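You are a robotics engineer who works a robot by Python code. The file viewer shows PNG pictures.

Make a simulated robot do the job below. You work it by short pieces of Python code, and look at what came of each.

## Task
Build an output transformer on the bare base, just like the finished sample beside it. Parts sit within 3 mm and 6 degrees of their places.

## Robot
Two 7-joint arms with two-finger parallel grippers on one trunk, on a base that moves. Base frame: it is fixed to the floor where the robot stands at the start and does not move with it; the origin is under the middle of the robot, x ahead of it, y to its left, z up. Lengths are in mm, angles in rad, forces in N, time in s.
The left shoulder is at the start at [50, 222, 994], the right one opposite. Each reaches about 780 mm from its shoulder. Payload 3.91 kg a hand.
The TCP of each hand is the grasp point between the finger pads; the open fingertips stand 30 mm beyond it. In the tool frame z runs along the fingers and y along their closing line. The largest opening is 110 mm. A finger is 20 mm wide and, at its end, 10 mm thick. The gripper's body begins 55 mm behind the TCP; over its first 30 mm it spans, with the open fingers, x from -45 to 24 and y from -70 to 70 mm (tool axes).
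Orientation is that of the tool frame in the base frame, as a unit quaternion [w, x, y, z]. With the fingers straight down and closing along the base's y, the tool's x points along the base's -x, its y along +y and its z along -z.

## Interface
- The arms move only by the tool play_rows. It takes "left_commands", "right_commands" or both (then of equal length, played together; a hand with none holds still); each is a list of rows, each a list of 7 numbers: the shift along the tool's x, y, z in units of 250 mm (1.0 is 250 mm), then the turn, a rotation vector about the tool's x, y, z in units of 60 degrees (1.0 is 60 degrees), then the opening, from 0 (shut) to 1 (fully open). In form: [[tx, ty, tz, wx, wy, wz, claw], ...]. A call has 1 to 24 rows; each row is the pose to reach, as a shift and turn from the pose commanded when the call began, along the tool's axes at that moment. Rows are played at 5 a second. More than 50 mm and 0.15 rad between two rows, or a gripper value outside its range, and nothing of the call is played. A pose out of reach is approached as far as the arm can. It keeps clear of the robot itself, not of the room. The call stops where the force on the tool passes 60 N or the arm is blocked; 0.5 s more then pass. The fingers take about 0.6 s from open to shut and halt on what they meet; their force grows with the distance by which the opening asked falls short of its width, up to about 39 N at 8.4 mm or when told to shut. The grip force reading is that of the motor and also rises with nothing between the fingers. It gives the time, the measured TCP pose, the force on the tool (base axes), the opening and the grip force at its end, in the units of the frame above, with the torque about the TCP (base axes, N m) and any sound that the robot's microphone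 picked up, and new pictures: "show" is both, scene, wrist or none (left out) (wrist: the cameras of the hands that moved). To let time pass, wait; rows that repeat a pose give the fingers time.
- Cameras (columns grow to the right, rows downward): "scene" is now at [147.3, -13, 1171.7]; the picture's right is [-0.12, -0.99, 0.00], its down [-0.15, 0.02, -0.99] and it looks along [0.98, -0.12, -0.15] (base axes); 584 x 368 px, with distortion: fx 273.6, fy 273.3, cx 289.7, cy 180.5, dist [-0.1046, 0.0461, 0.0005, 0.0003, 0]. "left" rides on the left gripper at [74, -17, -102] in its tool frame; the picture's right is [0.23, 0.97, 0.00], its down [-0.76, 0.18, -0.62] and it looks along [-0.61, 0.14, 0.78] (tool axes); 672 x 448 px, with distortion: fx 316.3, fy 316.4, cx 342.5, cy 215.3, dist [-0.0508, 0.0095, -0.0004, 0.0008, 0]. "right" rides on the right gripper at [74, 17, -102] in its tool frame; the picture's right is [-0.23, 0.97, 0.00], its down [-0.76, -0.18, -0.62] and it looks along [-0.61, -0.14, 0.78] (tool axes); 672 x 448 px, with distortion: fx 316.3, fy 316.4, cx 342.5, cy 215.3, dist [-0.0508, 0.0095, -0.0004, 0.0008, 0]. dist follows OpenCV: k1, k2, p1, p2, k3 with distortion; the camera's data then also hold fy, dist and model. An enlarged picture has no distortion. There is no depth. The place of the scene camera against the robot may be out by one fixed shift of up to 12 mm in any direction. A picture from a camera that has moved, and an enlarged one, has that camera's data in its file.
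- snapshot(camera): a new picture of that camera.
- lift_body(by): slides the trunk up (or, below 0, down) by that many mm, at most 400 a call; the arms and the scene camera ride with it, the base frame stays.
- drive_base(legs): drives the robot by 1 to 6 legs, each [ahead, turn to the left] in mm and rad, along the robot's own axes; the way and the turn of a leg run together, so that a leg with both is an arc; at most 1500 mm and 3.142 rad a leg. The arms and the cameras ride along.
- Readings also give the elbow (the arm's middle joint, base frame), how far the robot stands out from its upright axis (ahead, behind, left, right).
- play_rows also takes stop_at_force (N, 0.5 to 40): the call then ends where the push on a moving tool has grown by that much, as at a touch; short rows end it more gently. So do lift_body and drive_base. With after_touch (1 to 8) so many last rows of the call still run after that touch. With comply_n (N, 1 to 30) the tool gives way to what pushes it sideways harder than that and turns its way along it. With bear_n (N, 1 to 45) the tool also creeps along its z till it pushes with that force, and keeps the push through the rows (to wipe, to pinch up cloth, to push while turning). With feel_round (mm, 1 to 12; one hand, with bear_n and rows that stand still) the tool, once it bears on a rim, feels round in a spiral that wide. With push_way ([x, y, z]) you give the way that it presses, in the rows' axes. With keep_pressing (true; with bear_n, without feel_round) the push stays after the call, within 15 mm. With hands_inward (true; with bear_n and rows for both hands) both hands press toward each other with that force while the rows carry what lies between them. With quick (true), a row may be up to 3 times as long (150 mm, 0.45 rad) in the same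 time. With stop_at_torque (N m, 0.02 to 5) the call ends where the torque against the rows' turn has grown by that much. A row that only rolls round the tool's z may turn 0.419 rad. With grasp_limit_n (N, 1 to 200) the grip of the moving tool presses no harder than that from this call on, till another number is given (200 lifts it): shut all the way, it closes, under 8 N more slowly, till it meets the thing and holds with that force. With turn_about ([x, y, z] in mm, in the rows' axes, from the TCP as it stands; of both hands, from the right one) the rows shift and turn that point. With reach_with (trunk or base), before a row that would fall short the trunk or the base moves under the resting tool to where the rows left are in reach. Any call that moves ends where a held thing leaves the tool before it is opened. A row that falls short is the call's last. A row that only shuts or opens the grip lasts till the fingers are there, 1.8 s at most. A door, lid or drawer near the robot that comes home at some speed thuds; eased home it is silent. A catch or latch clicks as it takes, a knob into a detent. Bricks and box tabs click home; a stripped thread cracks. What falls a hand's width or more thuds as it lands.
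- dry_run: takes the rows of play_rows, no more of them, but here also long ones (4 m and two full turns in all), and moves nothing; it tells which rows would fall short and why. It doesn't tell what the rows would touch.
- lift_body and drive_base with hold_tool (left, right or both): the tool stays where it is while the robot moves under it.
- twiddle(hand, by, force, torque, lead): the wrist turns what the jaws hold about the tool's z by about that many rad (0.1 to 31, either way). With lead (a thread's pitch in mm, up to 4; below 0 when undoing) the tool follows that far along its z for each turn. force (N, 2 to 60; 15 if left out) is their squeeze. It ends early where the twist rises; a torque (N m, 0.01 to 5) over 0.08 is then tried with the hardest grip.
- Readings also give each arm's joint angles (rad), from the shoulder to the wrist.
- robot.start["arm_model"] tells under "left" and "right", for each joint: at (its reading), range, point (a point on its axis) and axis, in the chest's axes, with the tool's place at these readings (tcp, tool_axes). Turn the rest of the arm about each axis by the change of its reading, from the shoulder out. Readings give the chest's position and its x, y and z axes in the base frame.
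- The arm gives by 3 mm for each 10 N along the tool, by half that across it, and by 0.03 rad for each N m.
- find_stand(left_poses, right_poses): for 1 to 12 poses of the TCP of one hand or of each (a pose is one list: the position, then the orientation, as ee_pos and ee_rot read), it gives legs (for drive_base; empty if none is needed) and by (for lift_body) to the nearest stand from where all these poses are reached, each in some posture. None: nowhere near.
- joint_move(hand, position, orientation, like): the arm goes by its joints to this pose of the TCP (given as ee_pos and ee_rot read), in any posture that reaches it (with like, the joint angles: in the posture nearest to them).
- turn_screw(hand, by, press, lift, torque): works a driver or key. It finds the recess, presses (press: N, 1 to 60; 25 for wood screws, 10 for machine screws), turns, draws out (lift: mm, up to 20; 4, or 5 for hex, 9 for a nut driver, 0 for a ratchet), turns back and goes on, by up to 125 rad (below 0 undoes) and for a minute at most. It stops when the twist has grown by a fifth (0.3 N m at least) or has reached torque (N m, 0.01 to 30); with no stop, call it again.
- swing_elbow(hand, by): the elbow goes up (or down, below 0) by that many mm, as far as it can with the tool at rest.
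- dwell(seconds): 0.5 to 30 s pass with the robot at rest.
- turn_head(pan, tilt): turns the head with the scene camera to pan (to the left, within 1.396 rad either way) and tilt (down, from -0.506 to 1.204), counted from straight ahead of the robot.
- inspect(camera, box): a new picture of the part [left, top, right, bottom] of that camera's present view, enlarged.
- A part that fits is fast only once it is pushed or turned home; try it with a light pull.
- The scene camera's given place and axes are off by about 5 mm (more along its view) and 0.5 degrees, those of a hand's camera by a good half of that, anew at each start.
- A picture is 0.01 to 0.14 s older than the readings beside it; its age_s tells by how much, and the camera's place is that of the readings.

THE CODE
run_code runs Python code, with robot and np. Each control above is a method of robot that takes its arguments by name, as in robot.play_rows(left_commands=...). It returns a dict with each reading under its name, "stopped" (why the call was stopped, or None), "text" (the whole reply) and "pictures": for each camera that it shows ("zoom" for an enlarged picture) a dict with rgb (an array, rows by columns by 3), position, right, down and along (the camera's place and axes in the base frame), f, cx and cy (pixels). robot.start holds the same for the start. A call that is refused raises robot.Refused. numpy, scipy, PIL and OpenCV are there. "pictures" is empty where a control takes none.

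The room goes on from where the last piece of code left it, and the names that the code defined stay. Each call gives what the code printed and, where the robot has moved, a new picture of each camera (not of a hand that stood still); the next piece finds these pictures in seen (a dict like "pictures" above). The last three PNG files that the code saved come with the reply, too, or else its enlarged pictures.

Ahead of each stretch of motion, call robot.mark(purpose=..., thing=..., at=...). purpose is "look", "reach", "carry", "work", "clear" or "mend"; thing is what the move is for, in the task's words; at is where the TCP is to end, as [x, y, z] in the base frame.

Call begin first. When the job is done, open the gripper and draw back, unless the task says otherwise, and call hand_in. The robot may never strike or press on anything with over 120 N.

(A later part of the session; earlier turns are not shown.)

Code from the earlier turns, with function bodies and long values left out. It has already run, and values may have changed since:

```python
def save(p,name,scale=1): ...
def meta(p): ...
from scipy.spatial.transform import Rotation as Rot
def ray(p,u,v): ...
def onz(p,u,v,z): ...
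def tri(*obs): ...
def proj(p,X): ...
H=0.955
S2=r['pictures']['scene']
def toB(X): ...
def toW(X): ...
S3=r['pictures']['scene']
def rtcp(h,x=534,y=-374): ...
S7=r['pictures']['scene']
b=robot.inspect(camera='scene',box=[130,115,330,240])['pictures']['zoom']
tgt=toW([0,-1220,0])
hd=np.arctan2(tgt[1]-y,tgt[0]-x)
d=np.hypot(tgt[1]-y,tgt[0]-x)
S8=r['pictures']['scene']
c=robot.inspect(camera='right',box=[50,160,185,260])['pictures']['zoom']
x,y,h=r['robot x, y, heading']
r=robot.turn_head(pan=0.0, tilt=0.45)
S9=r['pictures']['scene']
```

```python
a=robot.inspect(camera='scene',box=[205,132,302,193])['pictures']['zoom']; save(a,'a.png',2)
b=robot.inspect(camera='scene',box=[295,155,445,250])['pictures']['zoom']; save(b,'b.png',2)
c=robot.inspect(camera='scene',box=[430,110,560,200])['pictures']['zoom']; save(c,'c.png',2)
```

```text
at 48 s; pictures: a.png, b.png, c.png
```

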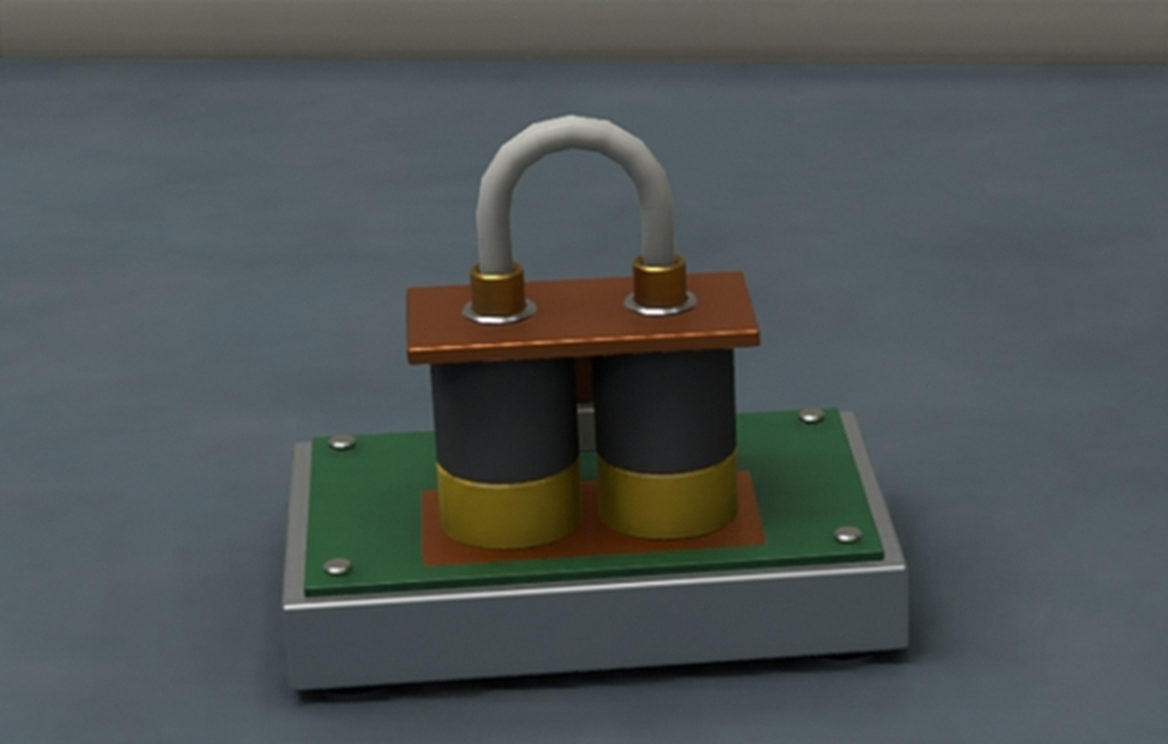

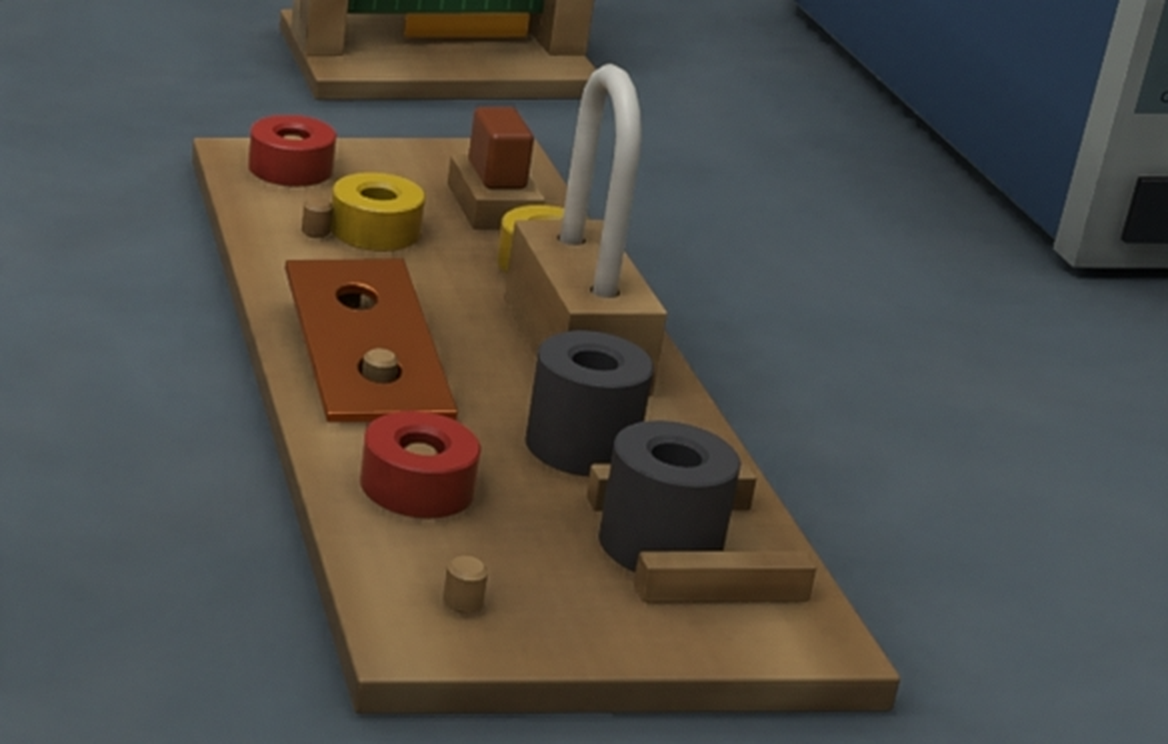

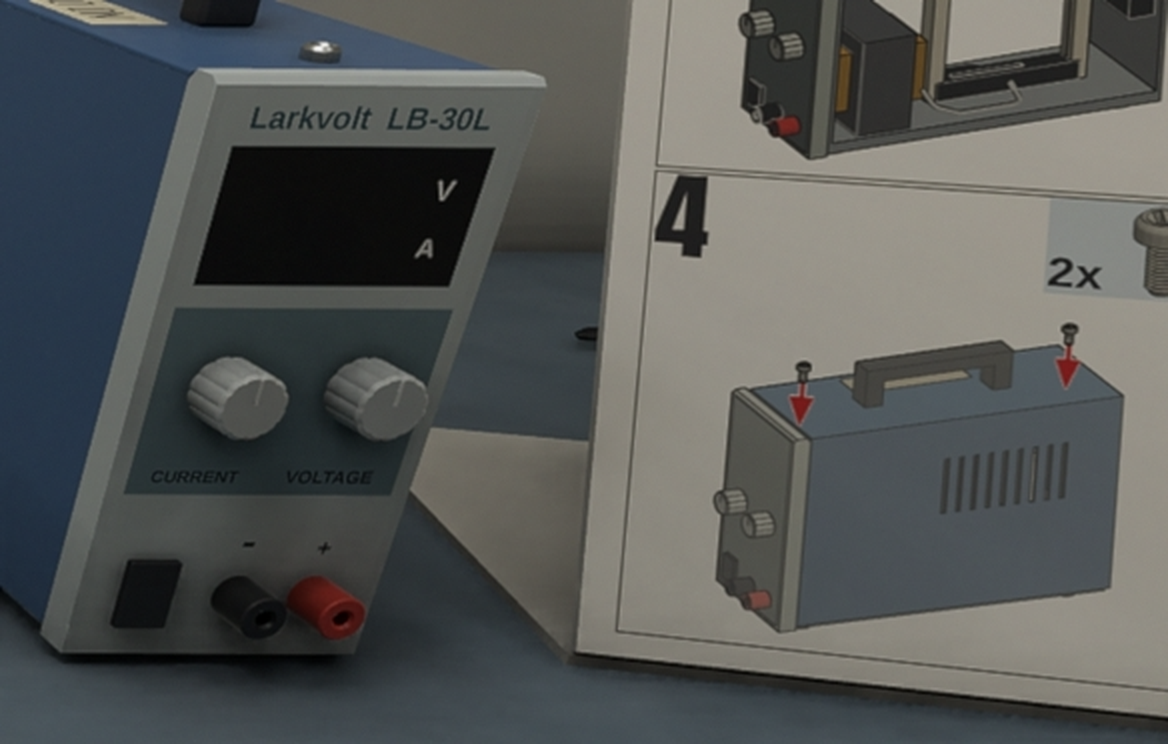

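```python
p=np.array(r['right_ee_pos'])
robot.mark(purpose="look", thing="the bare base", at=list(p+[0,0,240]))
r=robot.lift_body(by=240)
r=robot.turn_head(pan=-0.55, tilt=0.6)
print(r['text'])
S10=r['pictures']['scene']; save(S10,'a.png',2)
```

```text
clock: 52.5
left_ee_pos: [1168.7, -255.0, 1338.8]
left_ee_rot: [0.0, -0.458, 0.889, 0.0]
left_wrist_force: [-0.1, 0.1, 0.3]
left_ft_torque: [-0.02, 0.01, 0.0]
left_finger_gap: 110.1
left_grip_force: 0.1
left_joint angles: [2.183, 0.377, -1.531, 1.185, 2.032, -2.012, 0.925]
left_elbow: [914.1, -277.8, 1398.7]
right_ee_pos: [1293.5, -509.5, 1389.0]
right_ee_rot: [0.0, -0.457, 0.889, 0.001]
right_wrist_force: [0.8, 0.4, 0.2]
right_ft_torque: [-0.01, 0.02, -0.03]
right_finger_gap: 110.1
right_grip_force: 0.1
right_joint angles: [2.491, 0.559, -1.576, 1.553, -0.738, 2.012, -1.948]
right_elbow: [1418.4, -732.6, 1442.7]
trunk travel left (down, up): [-476.0, 6.0]
robot x, y, heading: [1000.4, -694.7, 0.951]
stands out: [498.0, 293.0, 377.0, 424.0]
chest position: [1002.3, -690.2, 1232.8]
chest axes: [[0.5814, 0.8136, 0.0], [-0.8136, 0.5814, 0.0], [0.0, 0.0, 1.0]]
head pan, tilt: [-0.55, 0.6]
at 53 s; pictures: scene, right, left, a.png
```

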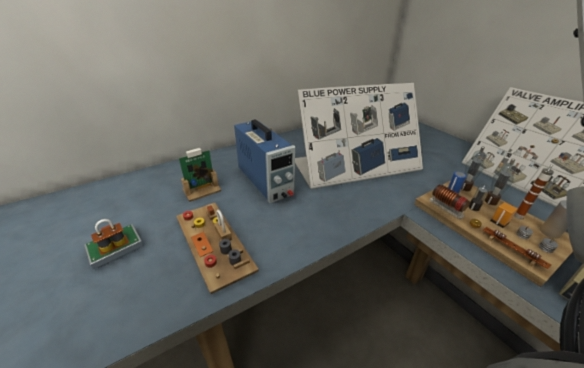

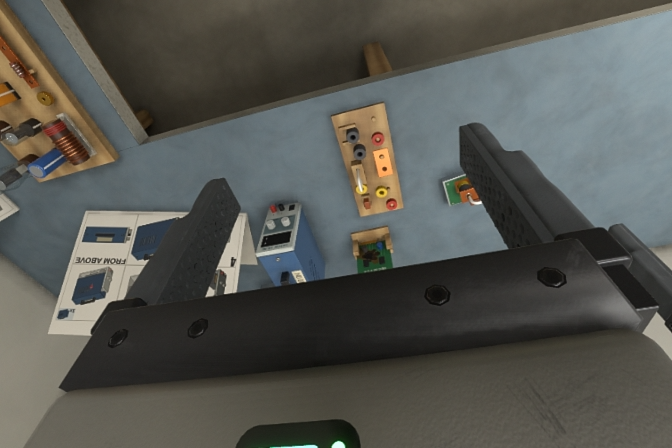

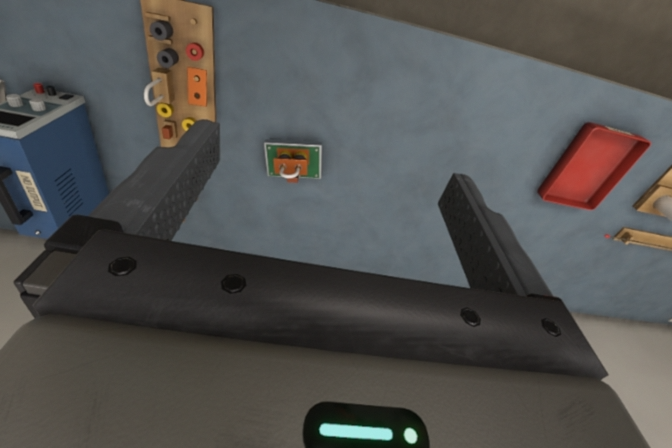

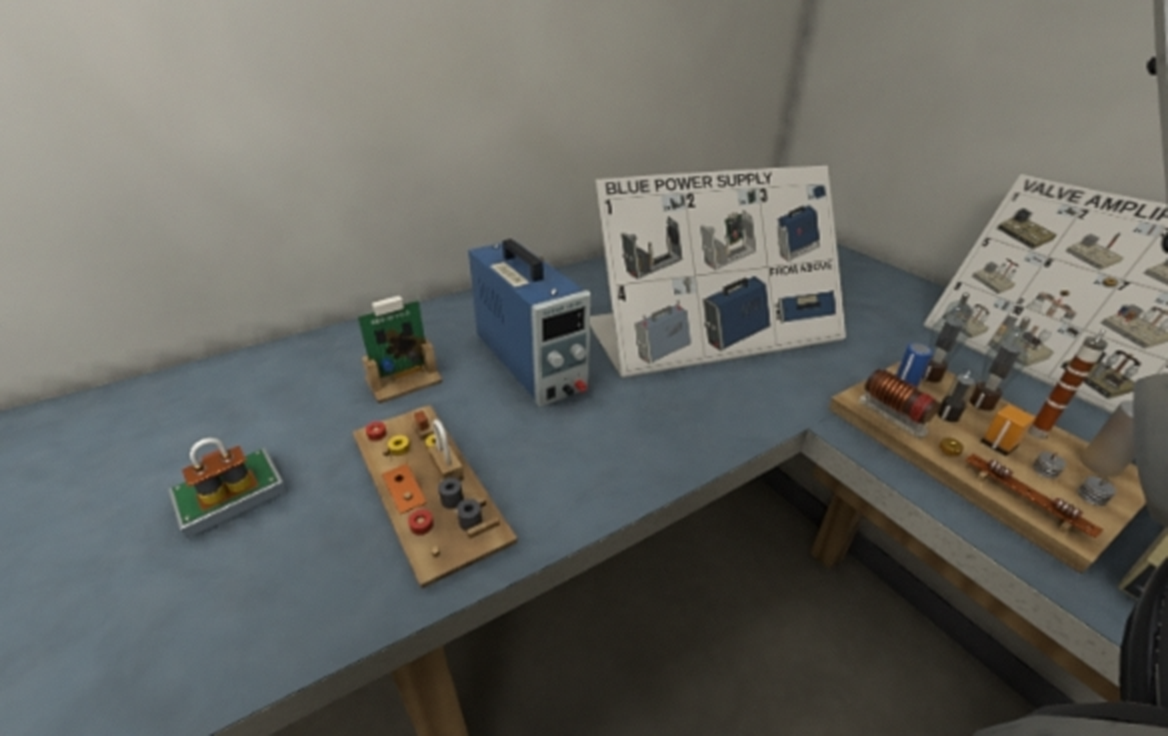

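```python
for uv in [(311,188),(423,170),(295,159),(100,186),(424,124),(463,163),(403,215)]: print(uv,toB(onz(S10,*uv,870)))
print('poster top L',[toB(tri((S10,298,90),(S3,269.5,71))[0])],'top R',toB(tri((S10,414,83),(S8,257,119))[0]))
def q2R(q): return Rot.from_quat([q[1],q[2],q[3],q[0]])
def R2q(R): q=R.as_quat(); return [q[3],q[0],q[1],q[2]]
def pose(r,h): return np.array(r[h+'_ee_pos']),q2R(r[h+'_ee_rot'])
def ori(yaw=0,pitch=0,roll=0):
    # yaw about vertical from the bench normal, pitch: fingers lean forward
    return Rot.from_euler('z',H+yaw)*Rot.from_euler('y',-pitch)*Rot.from_euler('x',roll)*Rot.from_quat([0,1,0,0])
def rows_to(P0,R0,P1,R1,g0,g1=None,n=None):
    g1=g0 if g1 is None else g1
    d=R0.inv().apply(P1-P0); w=(R0.inv()*R1).as_rotvec()
    if n is None: n=int(np.ceil(max(np.linalg.norm(d)/30,np.linalg.norm(w)/0.09,2)))
    n=min(n,24); out=[]
    for i in range(1,n+1):
        t=i/n; s=t*t*(3-2*t)
        out.append([*(d*s/250),*(w*s/(np.pi/3)),g0+(g1-g0)*s])
    return [[float(v) for v in x] for x in out]
P0,R0=pose(r,'right'); print(toB(P0))
for T,yw,pt in [((740,-1570,1300),-0.8,0.4),((720,-1580,1280),-0.9,0.35),((700,-1600,1280),-0.9,0.3)]:
    rows=rows_to(P0,R0,toW(T),ori(yw,pt),1)
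    print(T,robot.dry_run(right_commands=rows)['text'], toB(toW(T)+ori(yw,pt).apply([74,17,-102])))
```

```text
(311, 188) [  683.87 -1682.73   870.  ]
(423, 170) [  565.22 -2074.67   870.  ]
(295, 159) [  859.35 -1736.9    870.  ]
(100, 186) [ 1048.63 -1111.1    870.  ]
(424, 124) [  821.73 -2440.36   870.  ]
(463, 163) [  515.95 -2248.16   870.  ]
(403, 215) [  448.2 -1824.2   870. ]
poster top L [array([  825.27, -1721.58,  1130.36])] top R [  700.81 -2108.9   1131.75]
[  331.23 -1350.19  1389.  ]
(740, -1570, 1300) right hand would fall short: row 11, 12, 13, 14, 15, 16 (row 11: joint 4 at its end (1 is at the shoulder); short by 22.0 mm and 0.035 rad; no clear posture reaches the last pose from here; it does with the base 200.0 mm ahead and 0.0 to the left; with reach_with the robot looks for a place from which the rows are in reach) [  677.03 -1480.77  1365.13]
(720, -1580, 1280) right hand would fall short: row 11, 12, 13, 14, 15, 16 (row 11: the arm is stretched; short by 4.0 mm and 0.0 rad; no clear posture reaches the last pose from here; it does with the base 200.0 mm ahead and 0.0 to the left; with reach_with the robot looks for a place from which the rows are in reach) [  668.37 -1487.58  1350.44]
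(700, -1600, 1280) right hand would fall short: row 12, 13, 14, 15, 16 (row 12: joint 4 at its end (1 is at the shoulder); short by 28.0 mm and 0.052 rad; no clear posture reaches the last pose from here; it does with the base 200.0 mm ahead and 0.0 to the left; with reach_with the robot looks for a place from which the rows are in reach) [  650.63 -1510.44  1355.58]
at 53 s; pictures: scene
```

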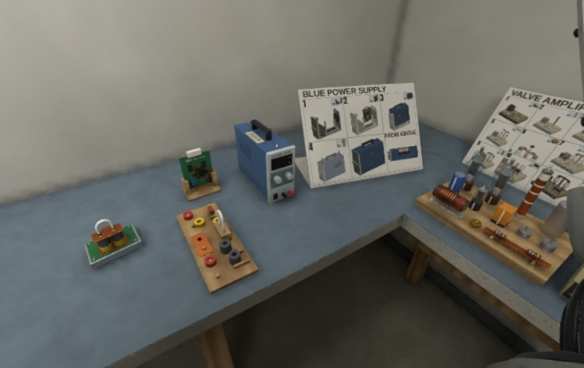

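```python
def ori2(yaw,lean): return Rot.from_euler('z',H)*Rot.from_euler('y',-lean)*Rot.from_euler('z',yaw)*Rot.from_quat([0,1,0,0])
camR=dict(f=316.3,fy=316.4,cx=342.5,cy=215.3)
for W,yw,ln in [((620,-1450,1400),-1.5,0.6),((620,-1450,1400),-1.9,0.7),((610,-1470,1420),-1.5,0.6),((630,-1450,1370),-1.7,0.7)]:
    R1=ori2(yw,ln); T=toW(W)+R1.apply([0,0,190])
    rows=rows_to(P0,R0,T,R1,1)
    cam=dict(camR,position=T+R1.apply([74,17,-102]),right=R1.apply([-.23,.97,0]),down=R1.apply([-.76,-.18,-.62]),along=R1.apply([-.61,-.14,.78]))
    print(W,yw,ln,toB(T),toB(cam['position']),robot.dry_run(right_commands=rows)['text'][:160])
    print(proj(cam,[toW(x) for x in [(750,-1700,875),(1020,-1700,875),(1020,-2100,875),(850,-1900,875)]]).tolist())
```

```text
(620, -1450, 1400) -1.5 0.6 [  727.28 -1450.    1243.19] [  679.36 -1374.98  1333.99] every row is in reach
[[258.4424851024039, 224.6727084092456], [378.7677651826683, 163.0796336947365], [391.5237290459472, 286.96759530330945], [328.1808209694441, 271.25409132308044]]
(620, -1450, 1400) -1.9 0.7 [  742.4  -1450.    1254.68] [  707.29 -1385.47  1358.47] every row is in reach
[[304.65915578427087, 258.42506445356054], [395.2131398796229, 157.56496374651908], [461.1282622289376, 270.5022807142476], [388.8592019048548, 277.63061057810614]]
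(610, -1470, 1420) -1.5 0.6 [  717.28 -1470.    1263.19] [  669.36 -1394.98  1353.99] every row is in reach
[[255.67953943048173, 208.0989946946535], [375.45493942453646, 149.48488388725355], [389.05047537365994, 276.40298379272076], [325.52797608341, 258.05891545905763]]
(630, -1450, 1370) -1.7 0.7 [  752.4  -1450.    1224.68] [  706.88 -1378.81  1319.7 ] every row is in reach
[[269.2159388741615, 260.9758883697827], [377.9253200975202, 170.32174387735486], [420.3888683796789, 290.6426112809285], [351.3106144069624, 290.3206771704138]]
at 53 s; pictures: scene
```

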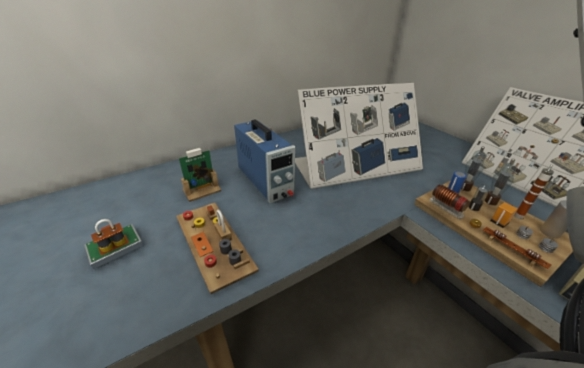

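```python
def ori3(yaw,lean,pt): return Rot.from_euler('z',H)*Rot.from_euler('y',-lean)*Rot.from_euler('z',yaw)*Rot.from_euler('y',-pt)*Rot.from_quat([0,1,0,0])
ok=None
for W,yw,ln,pt in [((635,-1470,1360),-1.8,0.65,0.45),((620,-1470,1380),-1.8,0.65,0.45),((620,-1450,1380),-1.6,0.6,0.4)]:
    R1=ori3(yw,ln,pt); T=toW(W)+R1.apply([0,0,190])
    rows=rows_to(P0,R0,T,R1,1)
    cam=dict(camR,position=T+R1.apply([74,17,-102]),right=R1.apply([-.23,.97,0]),down=R1.apply([-.76,-.18,-.62]),along=R1.apply([-.61,-.14,.78]))
    t=robot.dry_run(right_commands=rows)['text']
    print(W,toB(T),toB(cam['position']),t[:160])
    print(proj(cam,[toW(x) for x in [(750,-1700,875),(1020,-1700,875),(1020,-2100,875),(850,-1900,875)]]).round().tolist())
    if t.startswith('every row'): ok=rows; break
if ok:
    home=(P0.copy(),R0)
    robot.mark(purpose="look", thing="the bare base", at=list(T))
    r=robot.play_rows(right_commands=ok,show='wrist')
    print(r['stopped'],r['right_ee_pos'],r['right_wrist_force'])
    save(r['pictures']['right'],'a.png',2)
```

```text
(635, -1470, 1360) [  723.59 -1550.48  1212.44] [  720.74 -1446.25  1285.21] every row is in reach
[[249.0, 105.0], [377.0, -43.0], [431.0, 128.0], [353.0, 134.0]]
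None [1683.8, -306.8, 1212.8] [-0.7, 0.9, 0.4]
at 58 s; pictures: scene, right, a.png
```

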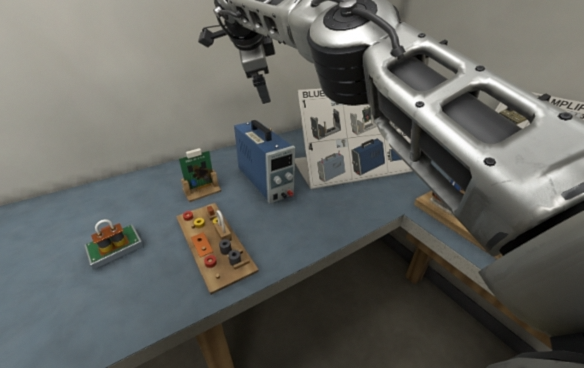

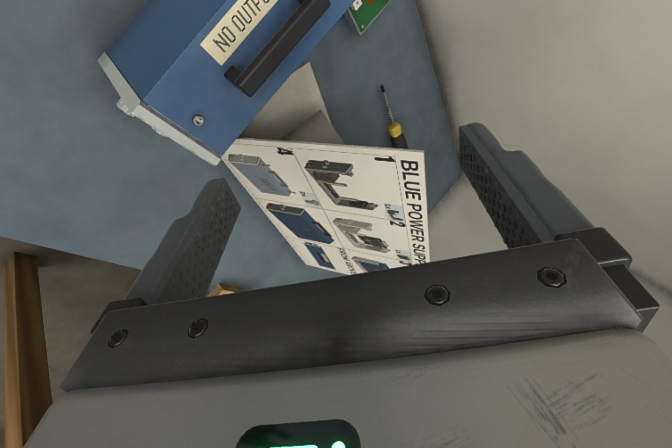

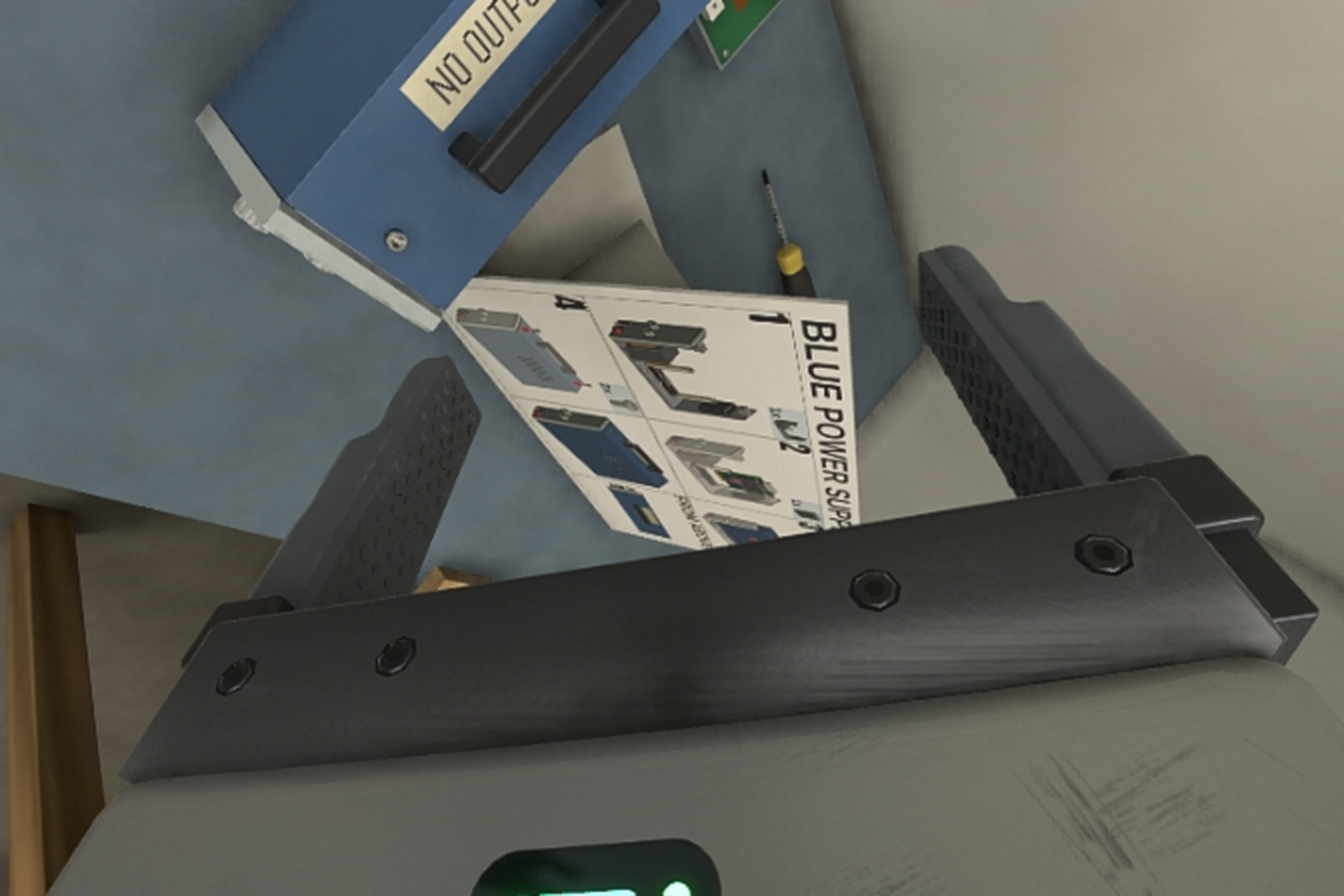

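```python
R10=r['pictures']['right']; print(r['text'])
a=robot.inspect(camera='right',box=[310,0,430,80])['pictures']['zoom']; save(a,'a.png',2); Z10=a
for uv in [(361,34),(389,1),(382,85),(310,62),(420,0),(460,175)]: print(uv,toB(onz(R10,*uv,885)))
```

```text
clock: 57.6
left_ee_pos: [1168.7, -255.1, 1338.9]
left_ee_rot: [0.0, -0.458, 0.889, 0.0]
left_wrist_force: [0.4, -0.7, -0.2]
left_ft_torque: [0.03, 0.01, 0.01]
left_finger_gap: 110.1
left_grip_force: 0.1
left_joint angles: [2.182, 0.379, -1.531, 1.189, 2.032, -2.011, 0.927]
left_elbow: [911.1, -279.0, 1397.1]
right_ee_pos: [1683.8, -306.8, 1212.8]
right_ee_rot: [0.252, 0.451, 0.828, 0.219]
right_wrist_force: [-0.7, 0.9, 0.4]
right_ft_torque: [-0.02, 0.03, -0.01]
right_finger_gap: 110.1
right_grip_force: 0.1
right_joint angles: [1.871, 0.194, -2.084, 0.337, -1.566, 1.251, -1.044]
right_elbow: [1408.9, -570.8, 1312.9]
right joints allow a turn about the tool's z of: [4.189, -1.92]
trunk travel left (down, up): [-476.0, 6.0]
robot x, y, heading: [1000.4, -694.8, 0.951]
stands out: [777.0, 293.0, 378.0, 367.0]
chest position: [1002.7, -689.5, 1235.3]
chest axes: [[0.5814, 0.8136, 0.0002], [-0.8136, 0.5814, 0.0002], [0.0001, -0.0002, 1.0]]
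head pan, tilt: [-0.55, 0.6]
(361, 34) [  946.21 -1757.17   885.  ]
(389, 1) [ 1013.59 -1755.12   885.  ]
(382, 85) [  942.1  -1866.03   885.  ]
(310, 62) [  853.22 -1722.78   885.  ]
(420, 0) [ 1072.11 -1800.1    885.  ]
(460, 175) [ 1063.76 -2412.76   885.  ]
at 58 s; pictures: a.png
```

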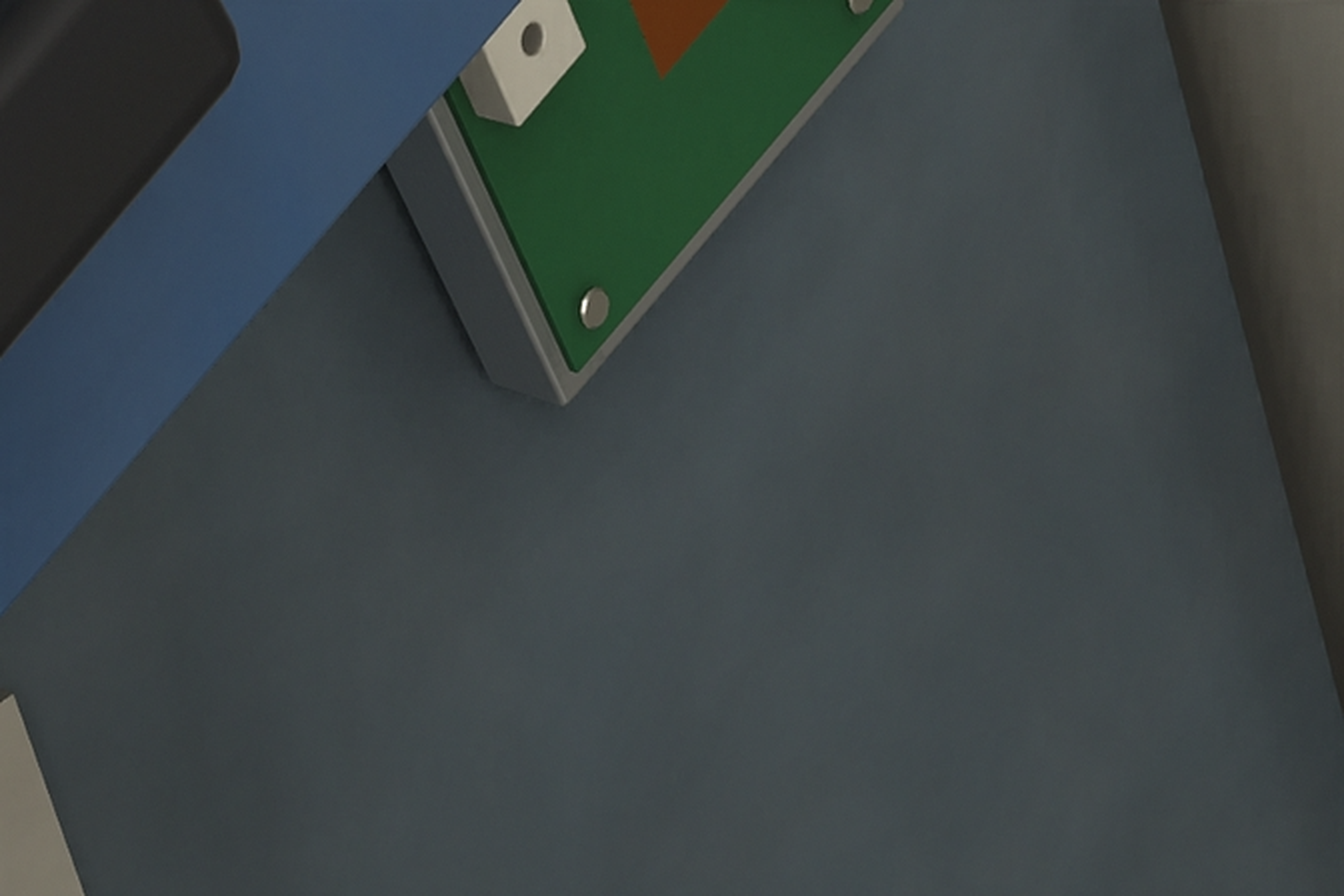

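```python
L10=robot.snapshot(camera='left')['pictures']['left']
a=robot.inspect(camera='left',box=[110,0,350,200])['pictures']['zoom']; save(a,'a.png',2); ZL10=a
b=robot.inspect(camera='scene',box=[70,170,280,302])['pictures']['zoom']; save(b,'b.png',2); ZS10=b
c=robot.inspect(camera='scene',box=[170,80,380,212])['pictures']['zoom']; save(c,'c.png',2); ZS10b=c
def stand(h,poses):
    k={h+'_poses':[[*map(float,toW(P)),*map(float,R2q(R))] for P,R in poses]}
    try: o=robot.find_stand(**k)
    except robot.Refused as e: return str(e)
    return {k:v for k,v in o.items() if k!='pictures'}
for h in('right','left'):
  for pt in (0,0.5,0.8,1.1):
    print(h,pt,stand(h,[((975,-1703,925),ori(0,pt))]))
```

```text
right 0 {'stopped': None, 'text': 'legs: [[0.0, -0.895], [480.2, 0.0], [0.0, 1.943]]\nby: -300.0', 'legs': [[0.0, -0.895], [480.2, 0.0], [0.0, 1.943]], 'by': -300.0}
right 0.5 {'stopped': None, 'text': 'legs: [[0.0, -0.785], [318.2, 0.0], [0.0, 1.833]]\nby: -100.0', 'legs': [[0.0, -0.785], [318.2, 0.0], [0.0, 1.833]], 'by': -100.0}
right 0.8 {'stopped': None, 'text': 'legs: [[0.0, -0.785], [318.2, 0.0], [0.0, 1.309]]\nby: -100.0', 'legs': [[0.0, -0.785], [318.2, 0.0], [0.0, 1.309]], 'by': -100.0}
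right 1.1 {'stopped': None, 'text': 'legs: [[0.0, -0.785], [318.2, 0.0], [0.0, 1.047]]\nby: -200.0', 'legs': [[0.0, -0.785], [318.2, 0.0], [0.0, 1.047]], 'by': -200.0}
left 0 {'stopped': None, 'text': 'legs: [[0.0, -0.983], [540.8, 0.0], [0.0, -0.065]]\nby: -300.0', 'legs': [[0.0, -0.983], [540.8, 0.0], [0.0, -0.065]], 'by': -300.0}
left 0.5 {'stopped': None, 'text': 'legs: [[0.0, -1.03], [437.3, 0.0], [0.0, -0.017]]\nby: -100.0', 'legs': [[0.0, -1.03], [437.3, 0.0], [0.0, -0.017]], 'by': -100.0}
left 0.8 {'stopped': None, 'text': 'legs: [[0.0, -0.927], [375.0, 0.0], [0.0, -0.12]]\nby: -100.0', 'legs': [[0.0, -0.927], [375.0, 0.0], [0.0, -0.12]], 'by': -100.0}
left 1.1 {'stopped': None, 'text': 'legs: [[0.0, -0.983], [540.8, 0.0], [0.0, 0.721]]\nby: -300.0', 'legs': [[0.0, -0.983], [540.8, 0.0], [0.0, 0.721]], 'by': -300.0}
at 58 s; pictures: scene, a.png, b.png, c.png
```

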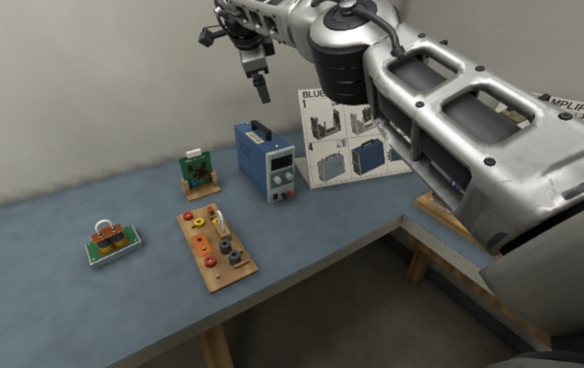

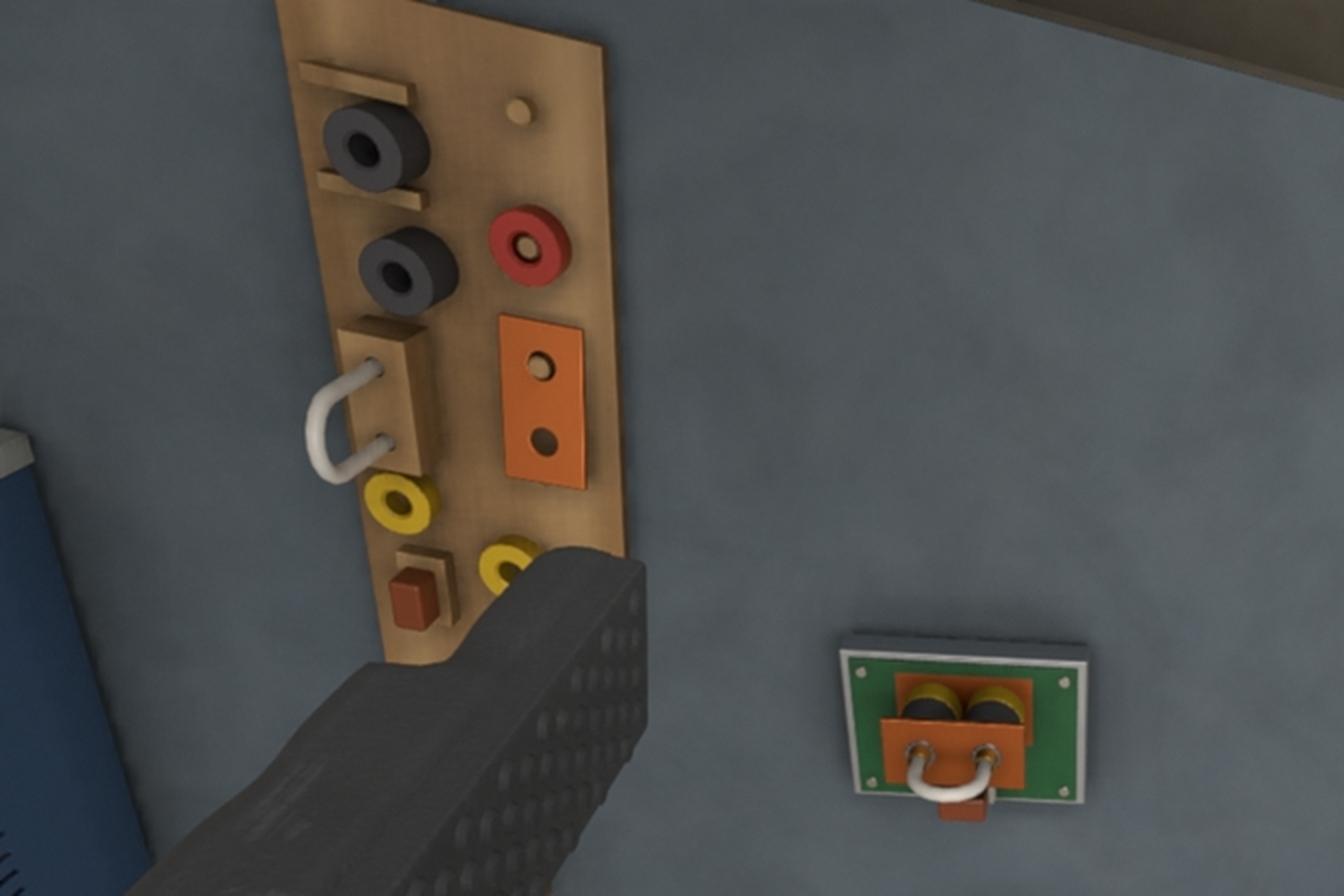

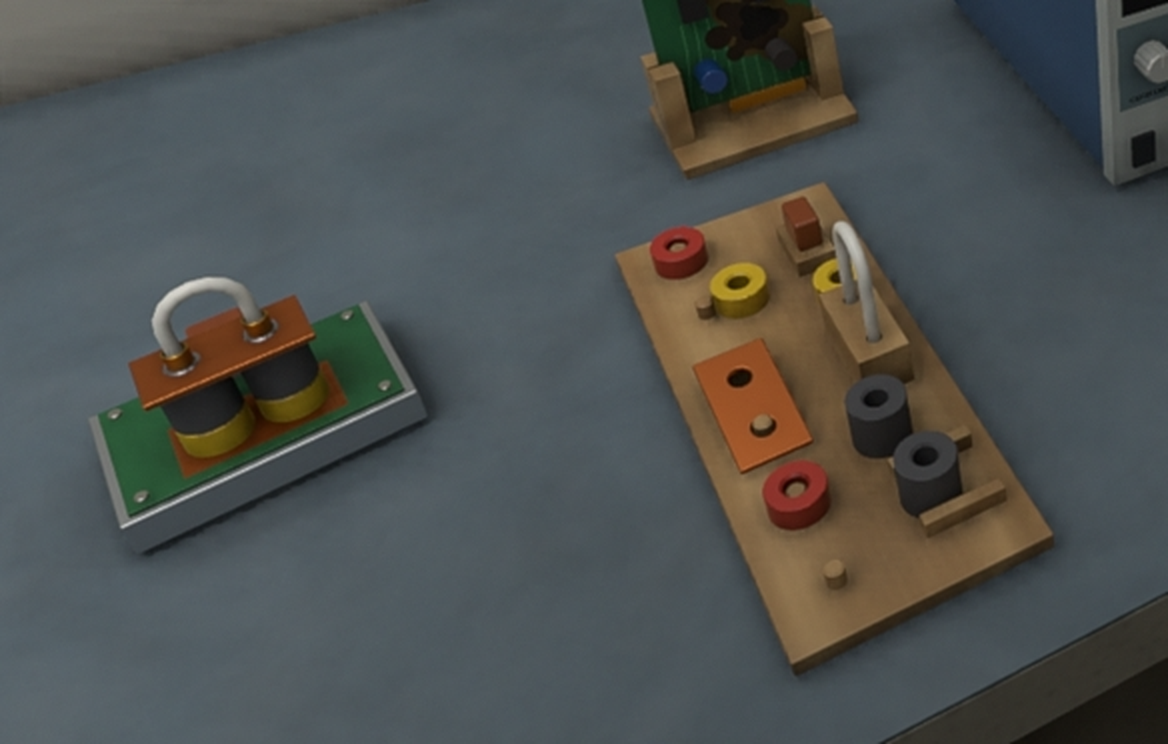

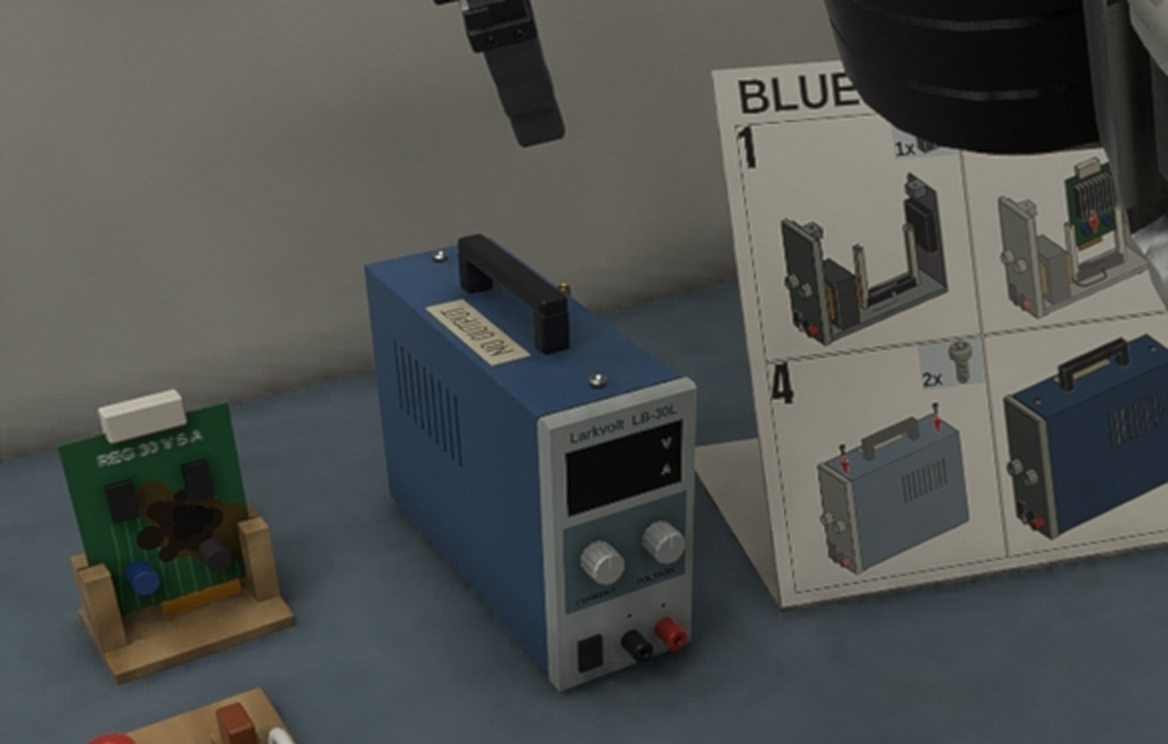

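```python
def T2(*obs):
    X,e=tri(*obs); return toB(X),e
h=lambda *a:[x/2 for x in a]
print('board FL',T2((ZL10,*h(603,46)),(ZS10,*h(795,664))))
print('peg',T2((ZL10,*h(519,111)),(ZS10,*h(835,569))))
print('sample FL screw',T2((ZL10,*h(1064,682)),(ZS10,*h(141,496))))
print('sample FR screw',T2((ZL10,*h(861,672)),(ZS10,*h(384,385))))
print('sample BL screw',T2((ZL10,*h(1064,791)),(ZS10,*h(114,413))))
print('psu front screw',T2((R10,*h(396,241)),(ZS10b,*h(597,380))))
print('psu top FR',T2((R10,*h(432,331)),(ZS10b,*h(694,381))))
print('psu bottom FL',T2((R10,*h(197,122)),(ZS10b,*h(562,690))))
print('poster TL',T2((R10,*h(848,301)),(ZS10b,*h(712,72))))
print('poster foot',T2((R10,*h(620,124)),(S9,478,161)))
for n,uv,z in [('psu top BL',(365,267),1025),('psu top BR',(505,240),1025),('handle back',(470,238),1055),('handle front',(550,298),1055),('tube tip',(565,288),950)]: print(n,toB(onz(ZS10b,*h(*uv),z)))
def where(o):
    if not isinstance(o,dict) or o.get('legs') is None: return o
    x,y,hh=r['robot x, y, heading']
    for d,t in o['legs']:
        hh+=t; x+=d*np.cos(hh); y+=d*np.sin(hh)
    return toB([x,y,0])[:2],round(hh-H,2),o['by']
for a_ in (1000,1050,1100,1200,1300):
    for l_ in (-1700,-1250,-700):
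        print(a_,l_,where(stand('right',[((a_,l_,950),ori())])))
```

```text
board FL (array([  478.48, -1298.4 ,   893.31]), [2.25, 2.25])
peg (array([  502.12, -1323.39,   903.06]), [1.87, 1.87])
sample FL screw (array([  664.78, -1106.08,   915.64]), [1.62, 1.62])
sample FR screw (array([  680.7 , -1191.74,   913.43]), [1.85, 1.85])
sample BL screw (array([  717.48, -1097.01,   917.17]), [1.83, 1.83])
psu front screw (array([  699.47, -1576.57,  1036.59]), [0.35, 0.35])
psu top FR (array([  676.83, -1616.96,  1034.78]), [0.04, 0.04])
psu bottom FL (array([  674.35, -1538.75,   879.79]), [2.23, 2.23])
poster TL (array([  818.41, -1717.11,  1130.78]), [1.39, 1.39])
poster foot (array([  857.47, -1747.09,   863.35]), [8.92, 8.92])
psu top BL [  911.8  -1542.78  1025.  ]
psu top BR [  905.76 -1629.38  1025.  ]
handle back [  850.73 -1582.68  1055.  ]
handle front [  758.02 -1582.8   1055.  ]
tube tip [  976.71 -1705.18   950.  ]
1000 -1700 (array([  309.54, -1593.82]), 1.04, -300.0)
1000 -1250 (array([ 311.45, -994.01]), 1.04, -300.0)
1000 -700 (array([ 312.35, -769.13]), 1.57, -300.0)
1050 -1700 {'stopped': None, 'text': 'legs: None\nby: None', 'legs': None, 'by': None}
1050 -1250 {'stopped': None, 'text': 'legs: None\nby: None', 'legs': None, 'by': None}
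1050 -700 (array([ 312.35, -769.13]), 1.57, -300.0)
1100 -1700 {'stopped': None, 'text': 'legs: None\nby: None', 'legs': None, 'by': None}
1100 -1250 {'stopped': None, 'text': 'legs: None\nby: None', 'legs': None, 'by': None}
1100 -700 {'stopped': None, 'text': 'legs: None\nby: None', 'legs': None, 'by': None}
1200 -1700 {'stopped': None, 'text': 'legs: None\nby: None', 'legs': None, 'by': None}
1200 -1250 {'stopped': None, 'text': 'legs: None\nby: None', 'legs': None, 'by': None}
1200 -700 {'stopped': None, 'text': 'legs: None\nby: None', 'legs': None, 'by': None}
1300 -1700 {'stopped': None, 'text': 'legs: None\nby: None', 'legs': None, 'by': None}
1300 -1250 {'stopped': None, 'text': 'legs: None\nby: None', 'legs': None, 'by': None}
1300 -700 {'stopped': None, 'text': 'legs: None\nby: None', 'legs': None, 'by': None}
at 58 s; pictures: scene
```

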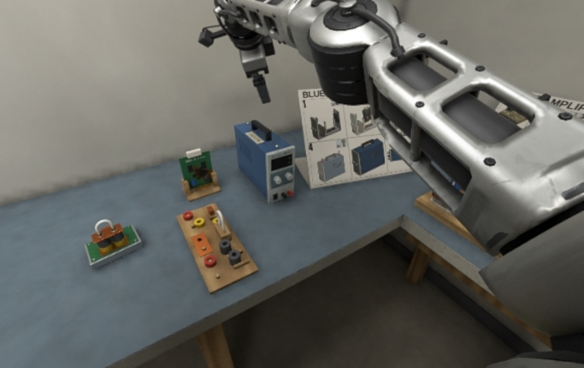

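```python
def rob2W(r,X):
    x,y,hh=r['robot x, y, heading']; return np.array([x+X[0]*np.cos(hh)-X[1]*np.sin(hh),y+X[0]*np.sin(hh)+X[1]*np.cos(hh),X[2]])
P0,R0=pose(r,'right')
T=rob2W(r,(340,-190,1220)); R1=ori(-1.04)
rows=rows_to(P0,R0,T,R1,1)
t=robot.dry_run(right_commands=rows)['text']; print(t)
assert t.startswith('every')
robot.mark(purpose="clear", thing="the power supply and poster", at=list(T))
r=robot.play_rows(right_commands=rows)
print(r['stopped'],r['right_ee_pos'],r['right_joint angles'],toB(r['right_elbow']))
robot.mark(purpose="look", thing="the floor and legs of the bench near the bare base", at=r['right_ee_pos'])
r=robot.turn_head(pan=-0.55, tilt=1.2)
S11=r['pictures']['scene']; save(S11,'a.png',2); print(meta(S11))
```

```text
every row is in reach
None [1354.0, -530.3, 1221.1] [2.396, 0.885, -1.894, 2.058, -0.974, 1.642, -1.002] [  205.71 -1661.72  1379.3 ]
{'position': array([1082.5, -634. , 1313.9]), 'right': array([ 0.39, -0.92,  0.  ]), 'down': array([-0.86, -0.36, -0.36]), 'along': array([ 0.33,  0.14, -0.93]), 'f': 273.6, 'cx': 289.7, 'cy': 180.5, 'fy': 273.3, 'dist': array([-0.1 ,  0.05,  0.  ,  0.  ,  0.  ]), 'model': 'radial', 'age_s': 0.046}
at 62 s; pictures: scene, right, a.png
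```

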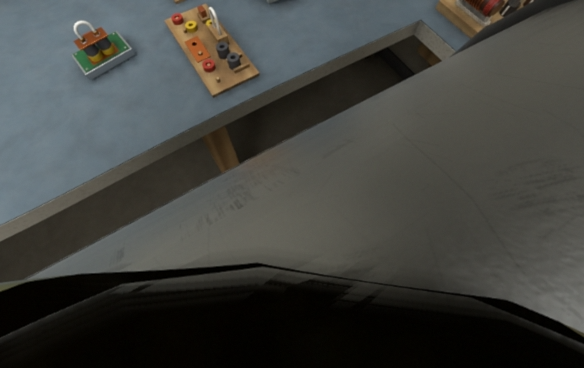

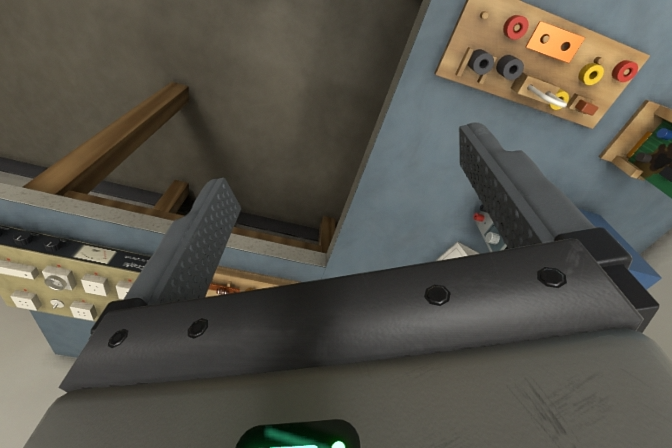

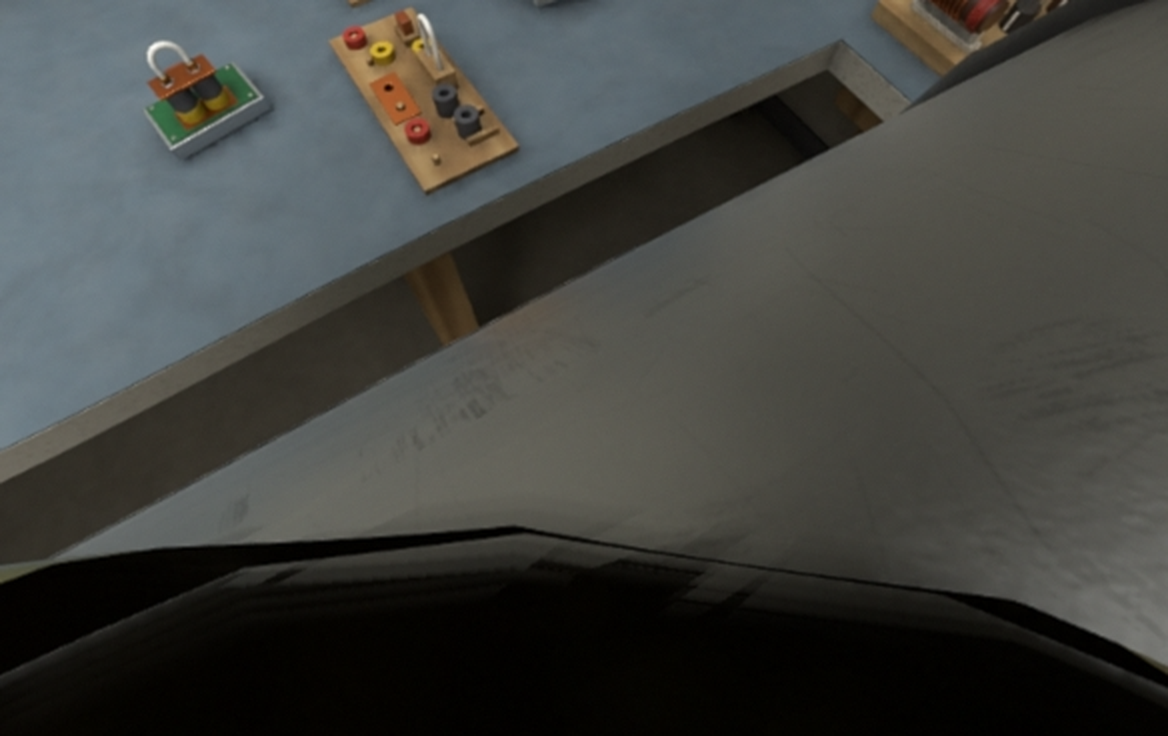

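```python
import time
R11=seen['right']
print('wing legs',toB(onz(R11,187,88,0)),toB(onz(R11,176,83,0)),toB(onz(S8,315,341,0)),toB(onz(S8,247,308,0)))
print('main leg',toB(onz(S11,226,126,800)),toB(onz(S11,206,138,800)), toB(onz(S2,320,345,0)))
print('edge',[toB(onz(R11,*uv,885)) for uv in [(430,2),(380,135),(326,266),(100,228)]])
def poses_for(ax,ly,hh):
    c,s=np.cos(hh),np.sin(hh); out={}
    for hand,sg in (('left',1),('right',-1)):
        L=[]
        for ang in (0.0,0.9,1.9):
            d=np.array([np.cos(ang),sg*np.sin(ang)]); p=np.array([50,sg*222])+d*550
            P=toW([ax+c*p[0]-s*p[1],ly+s*p[0]+c*p[1],1045])
            L.append([*map(float,P),*map(float,R2q(ori(hh+sg*ang)))])
        out[hand+'_poses']=L
    return out
for ax,ly,hh in [(310,-1594,1.043),(310,-1594,0.52),(310,-1594,0),(310,-1594,-0.527),(235,-1594,0),(310,-1519,1.043),(310,-1669,1.043)]:
    t0=time.time(); o=robot.find_stand(**poses_for(ax,ly,hh)); print((ax,ly,hh),where(o) if o['legs'] is not None else None,round(time.time()-t0,1))
```

```text
wing legs [ -169.1  -1898.65     0.  ] [ -213.43 -1890.76     0.  ] [  575.22 -2376.       0.  ] [ 1042.52 -2376.29     0.  ]
main leg [  461.52 -1303.28   800.  ] [  457.65 -1252.4    800.  ] [  561.8  -1249.71     0.  ]
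edge [array([  433.72, -1336.39,   885.  ]), array([  439.1 , -1510.05,   885.  ]), array([  439.11, -1807.19,   885.  ]), array([    3.78, -1838.22,   885.  ])]
(310, -1594, 1.043) None 0.1
(310, -1594, 0.52) None 0.1
(310, -1594, 0) (array([  309.62, -1593.76]), -0.0, 0.0) 0.1
(310, -1594, -0.527) None 0.1
(235, -1594, 0) (array([  234.38, -1593.7 ]), -0.0, 0.0) 0.1
(310, -1519, 1.043) None 0.1
(310, -1669, 1.043) None 0.1
at 62 s; pictures: scene
```

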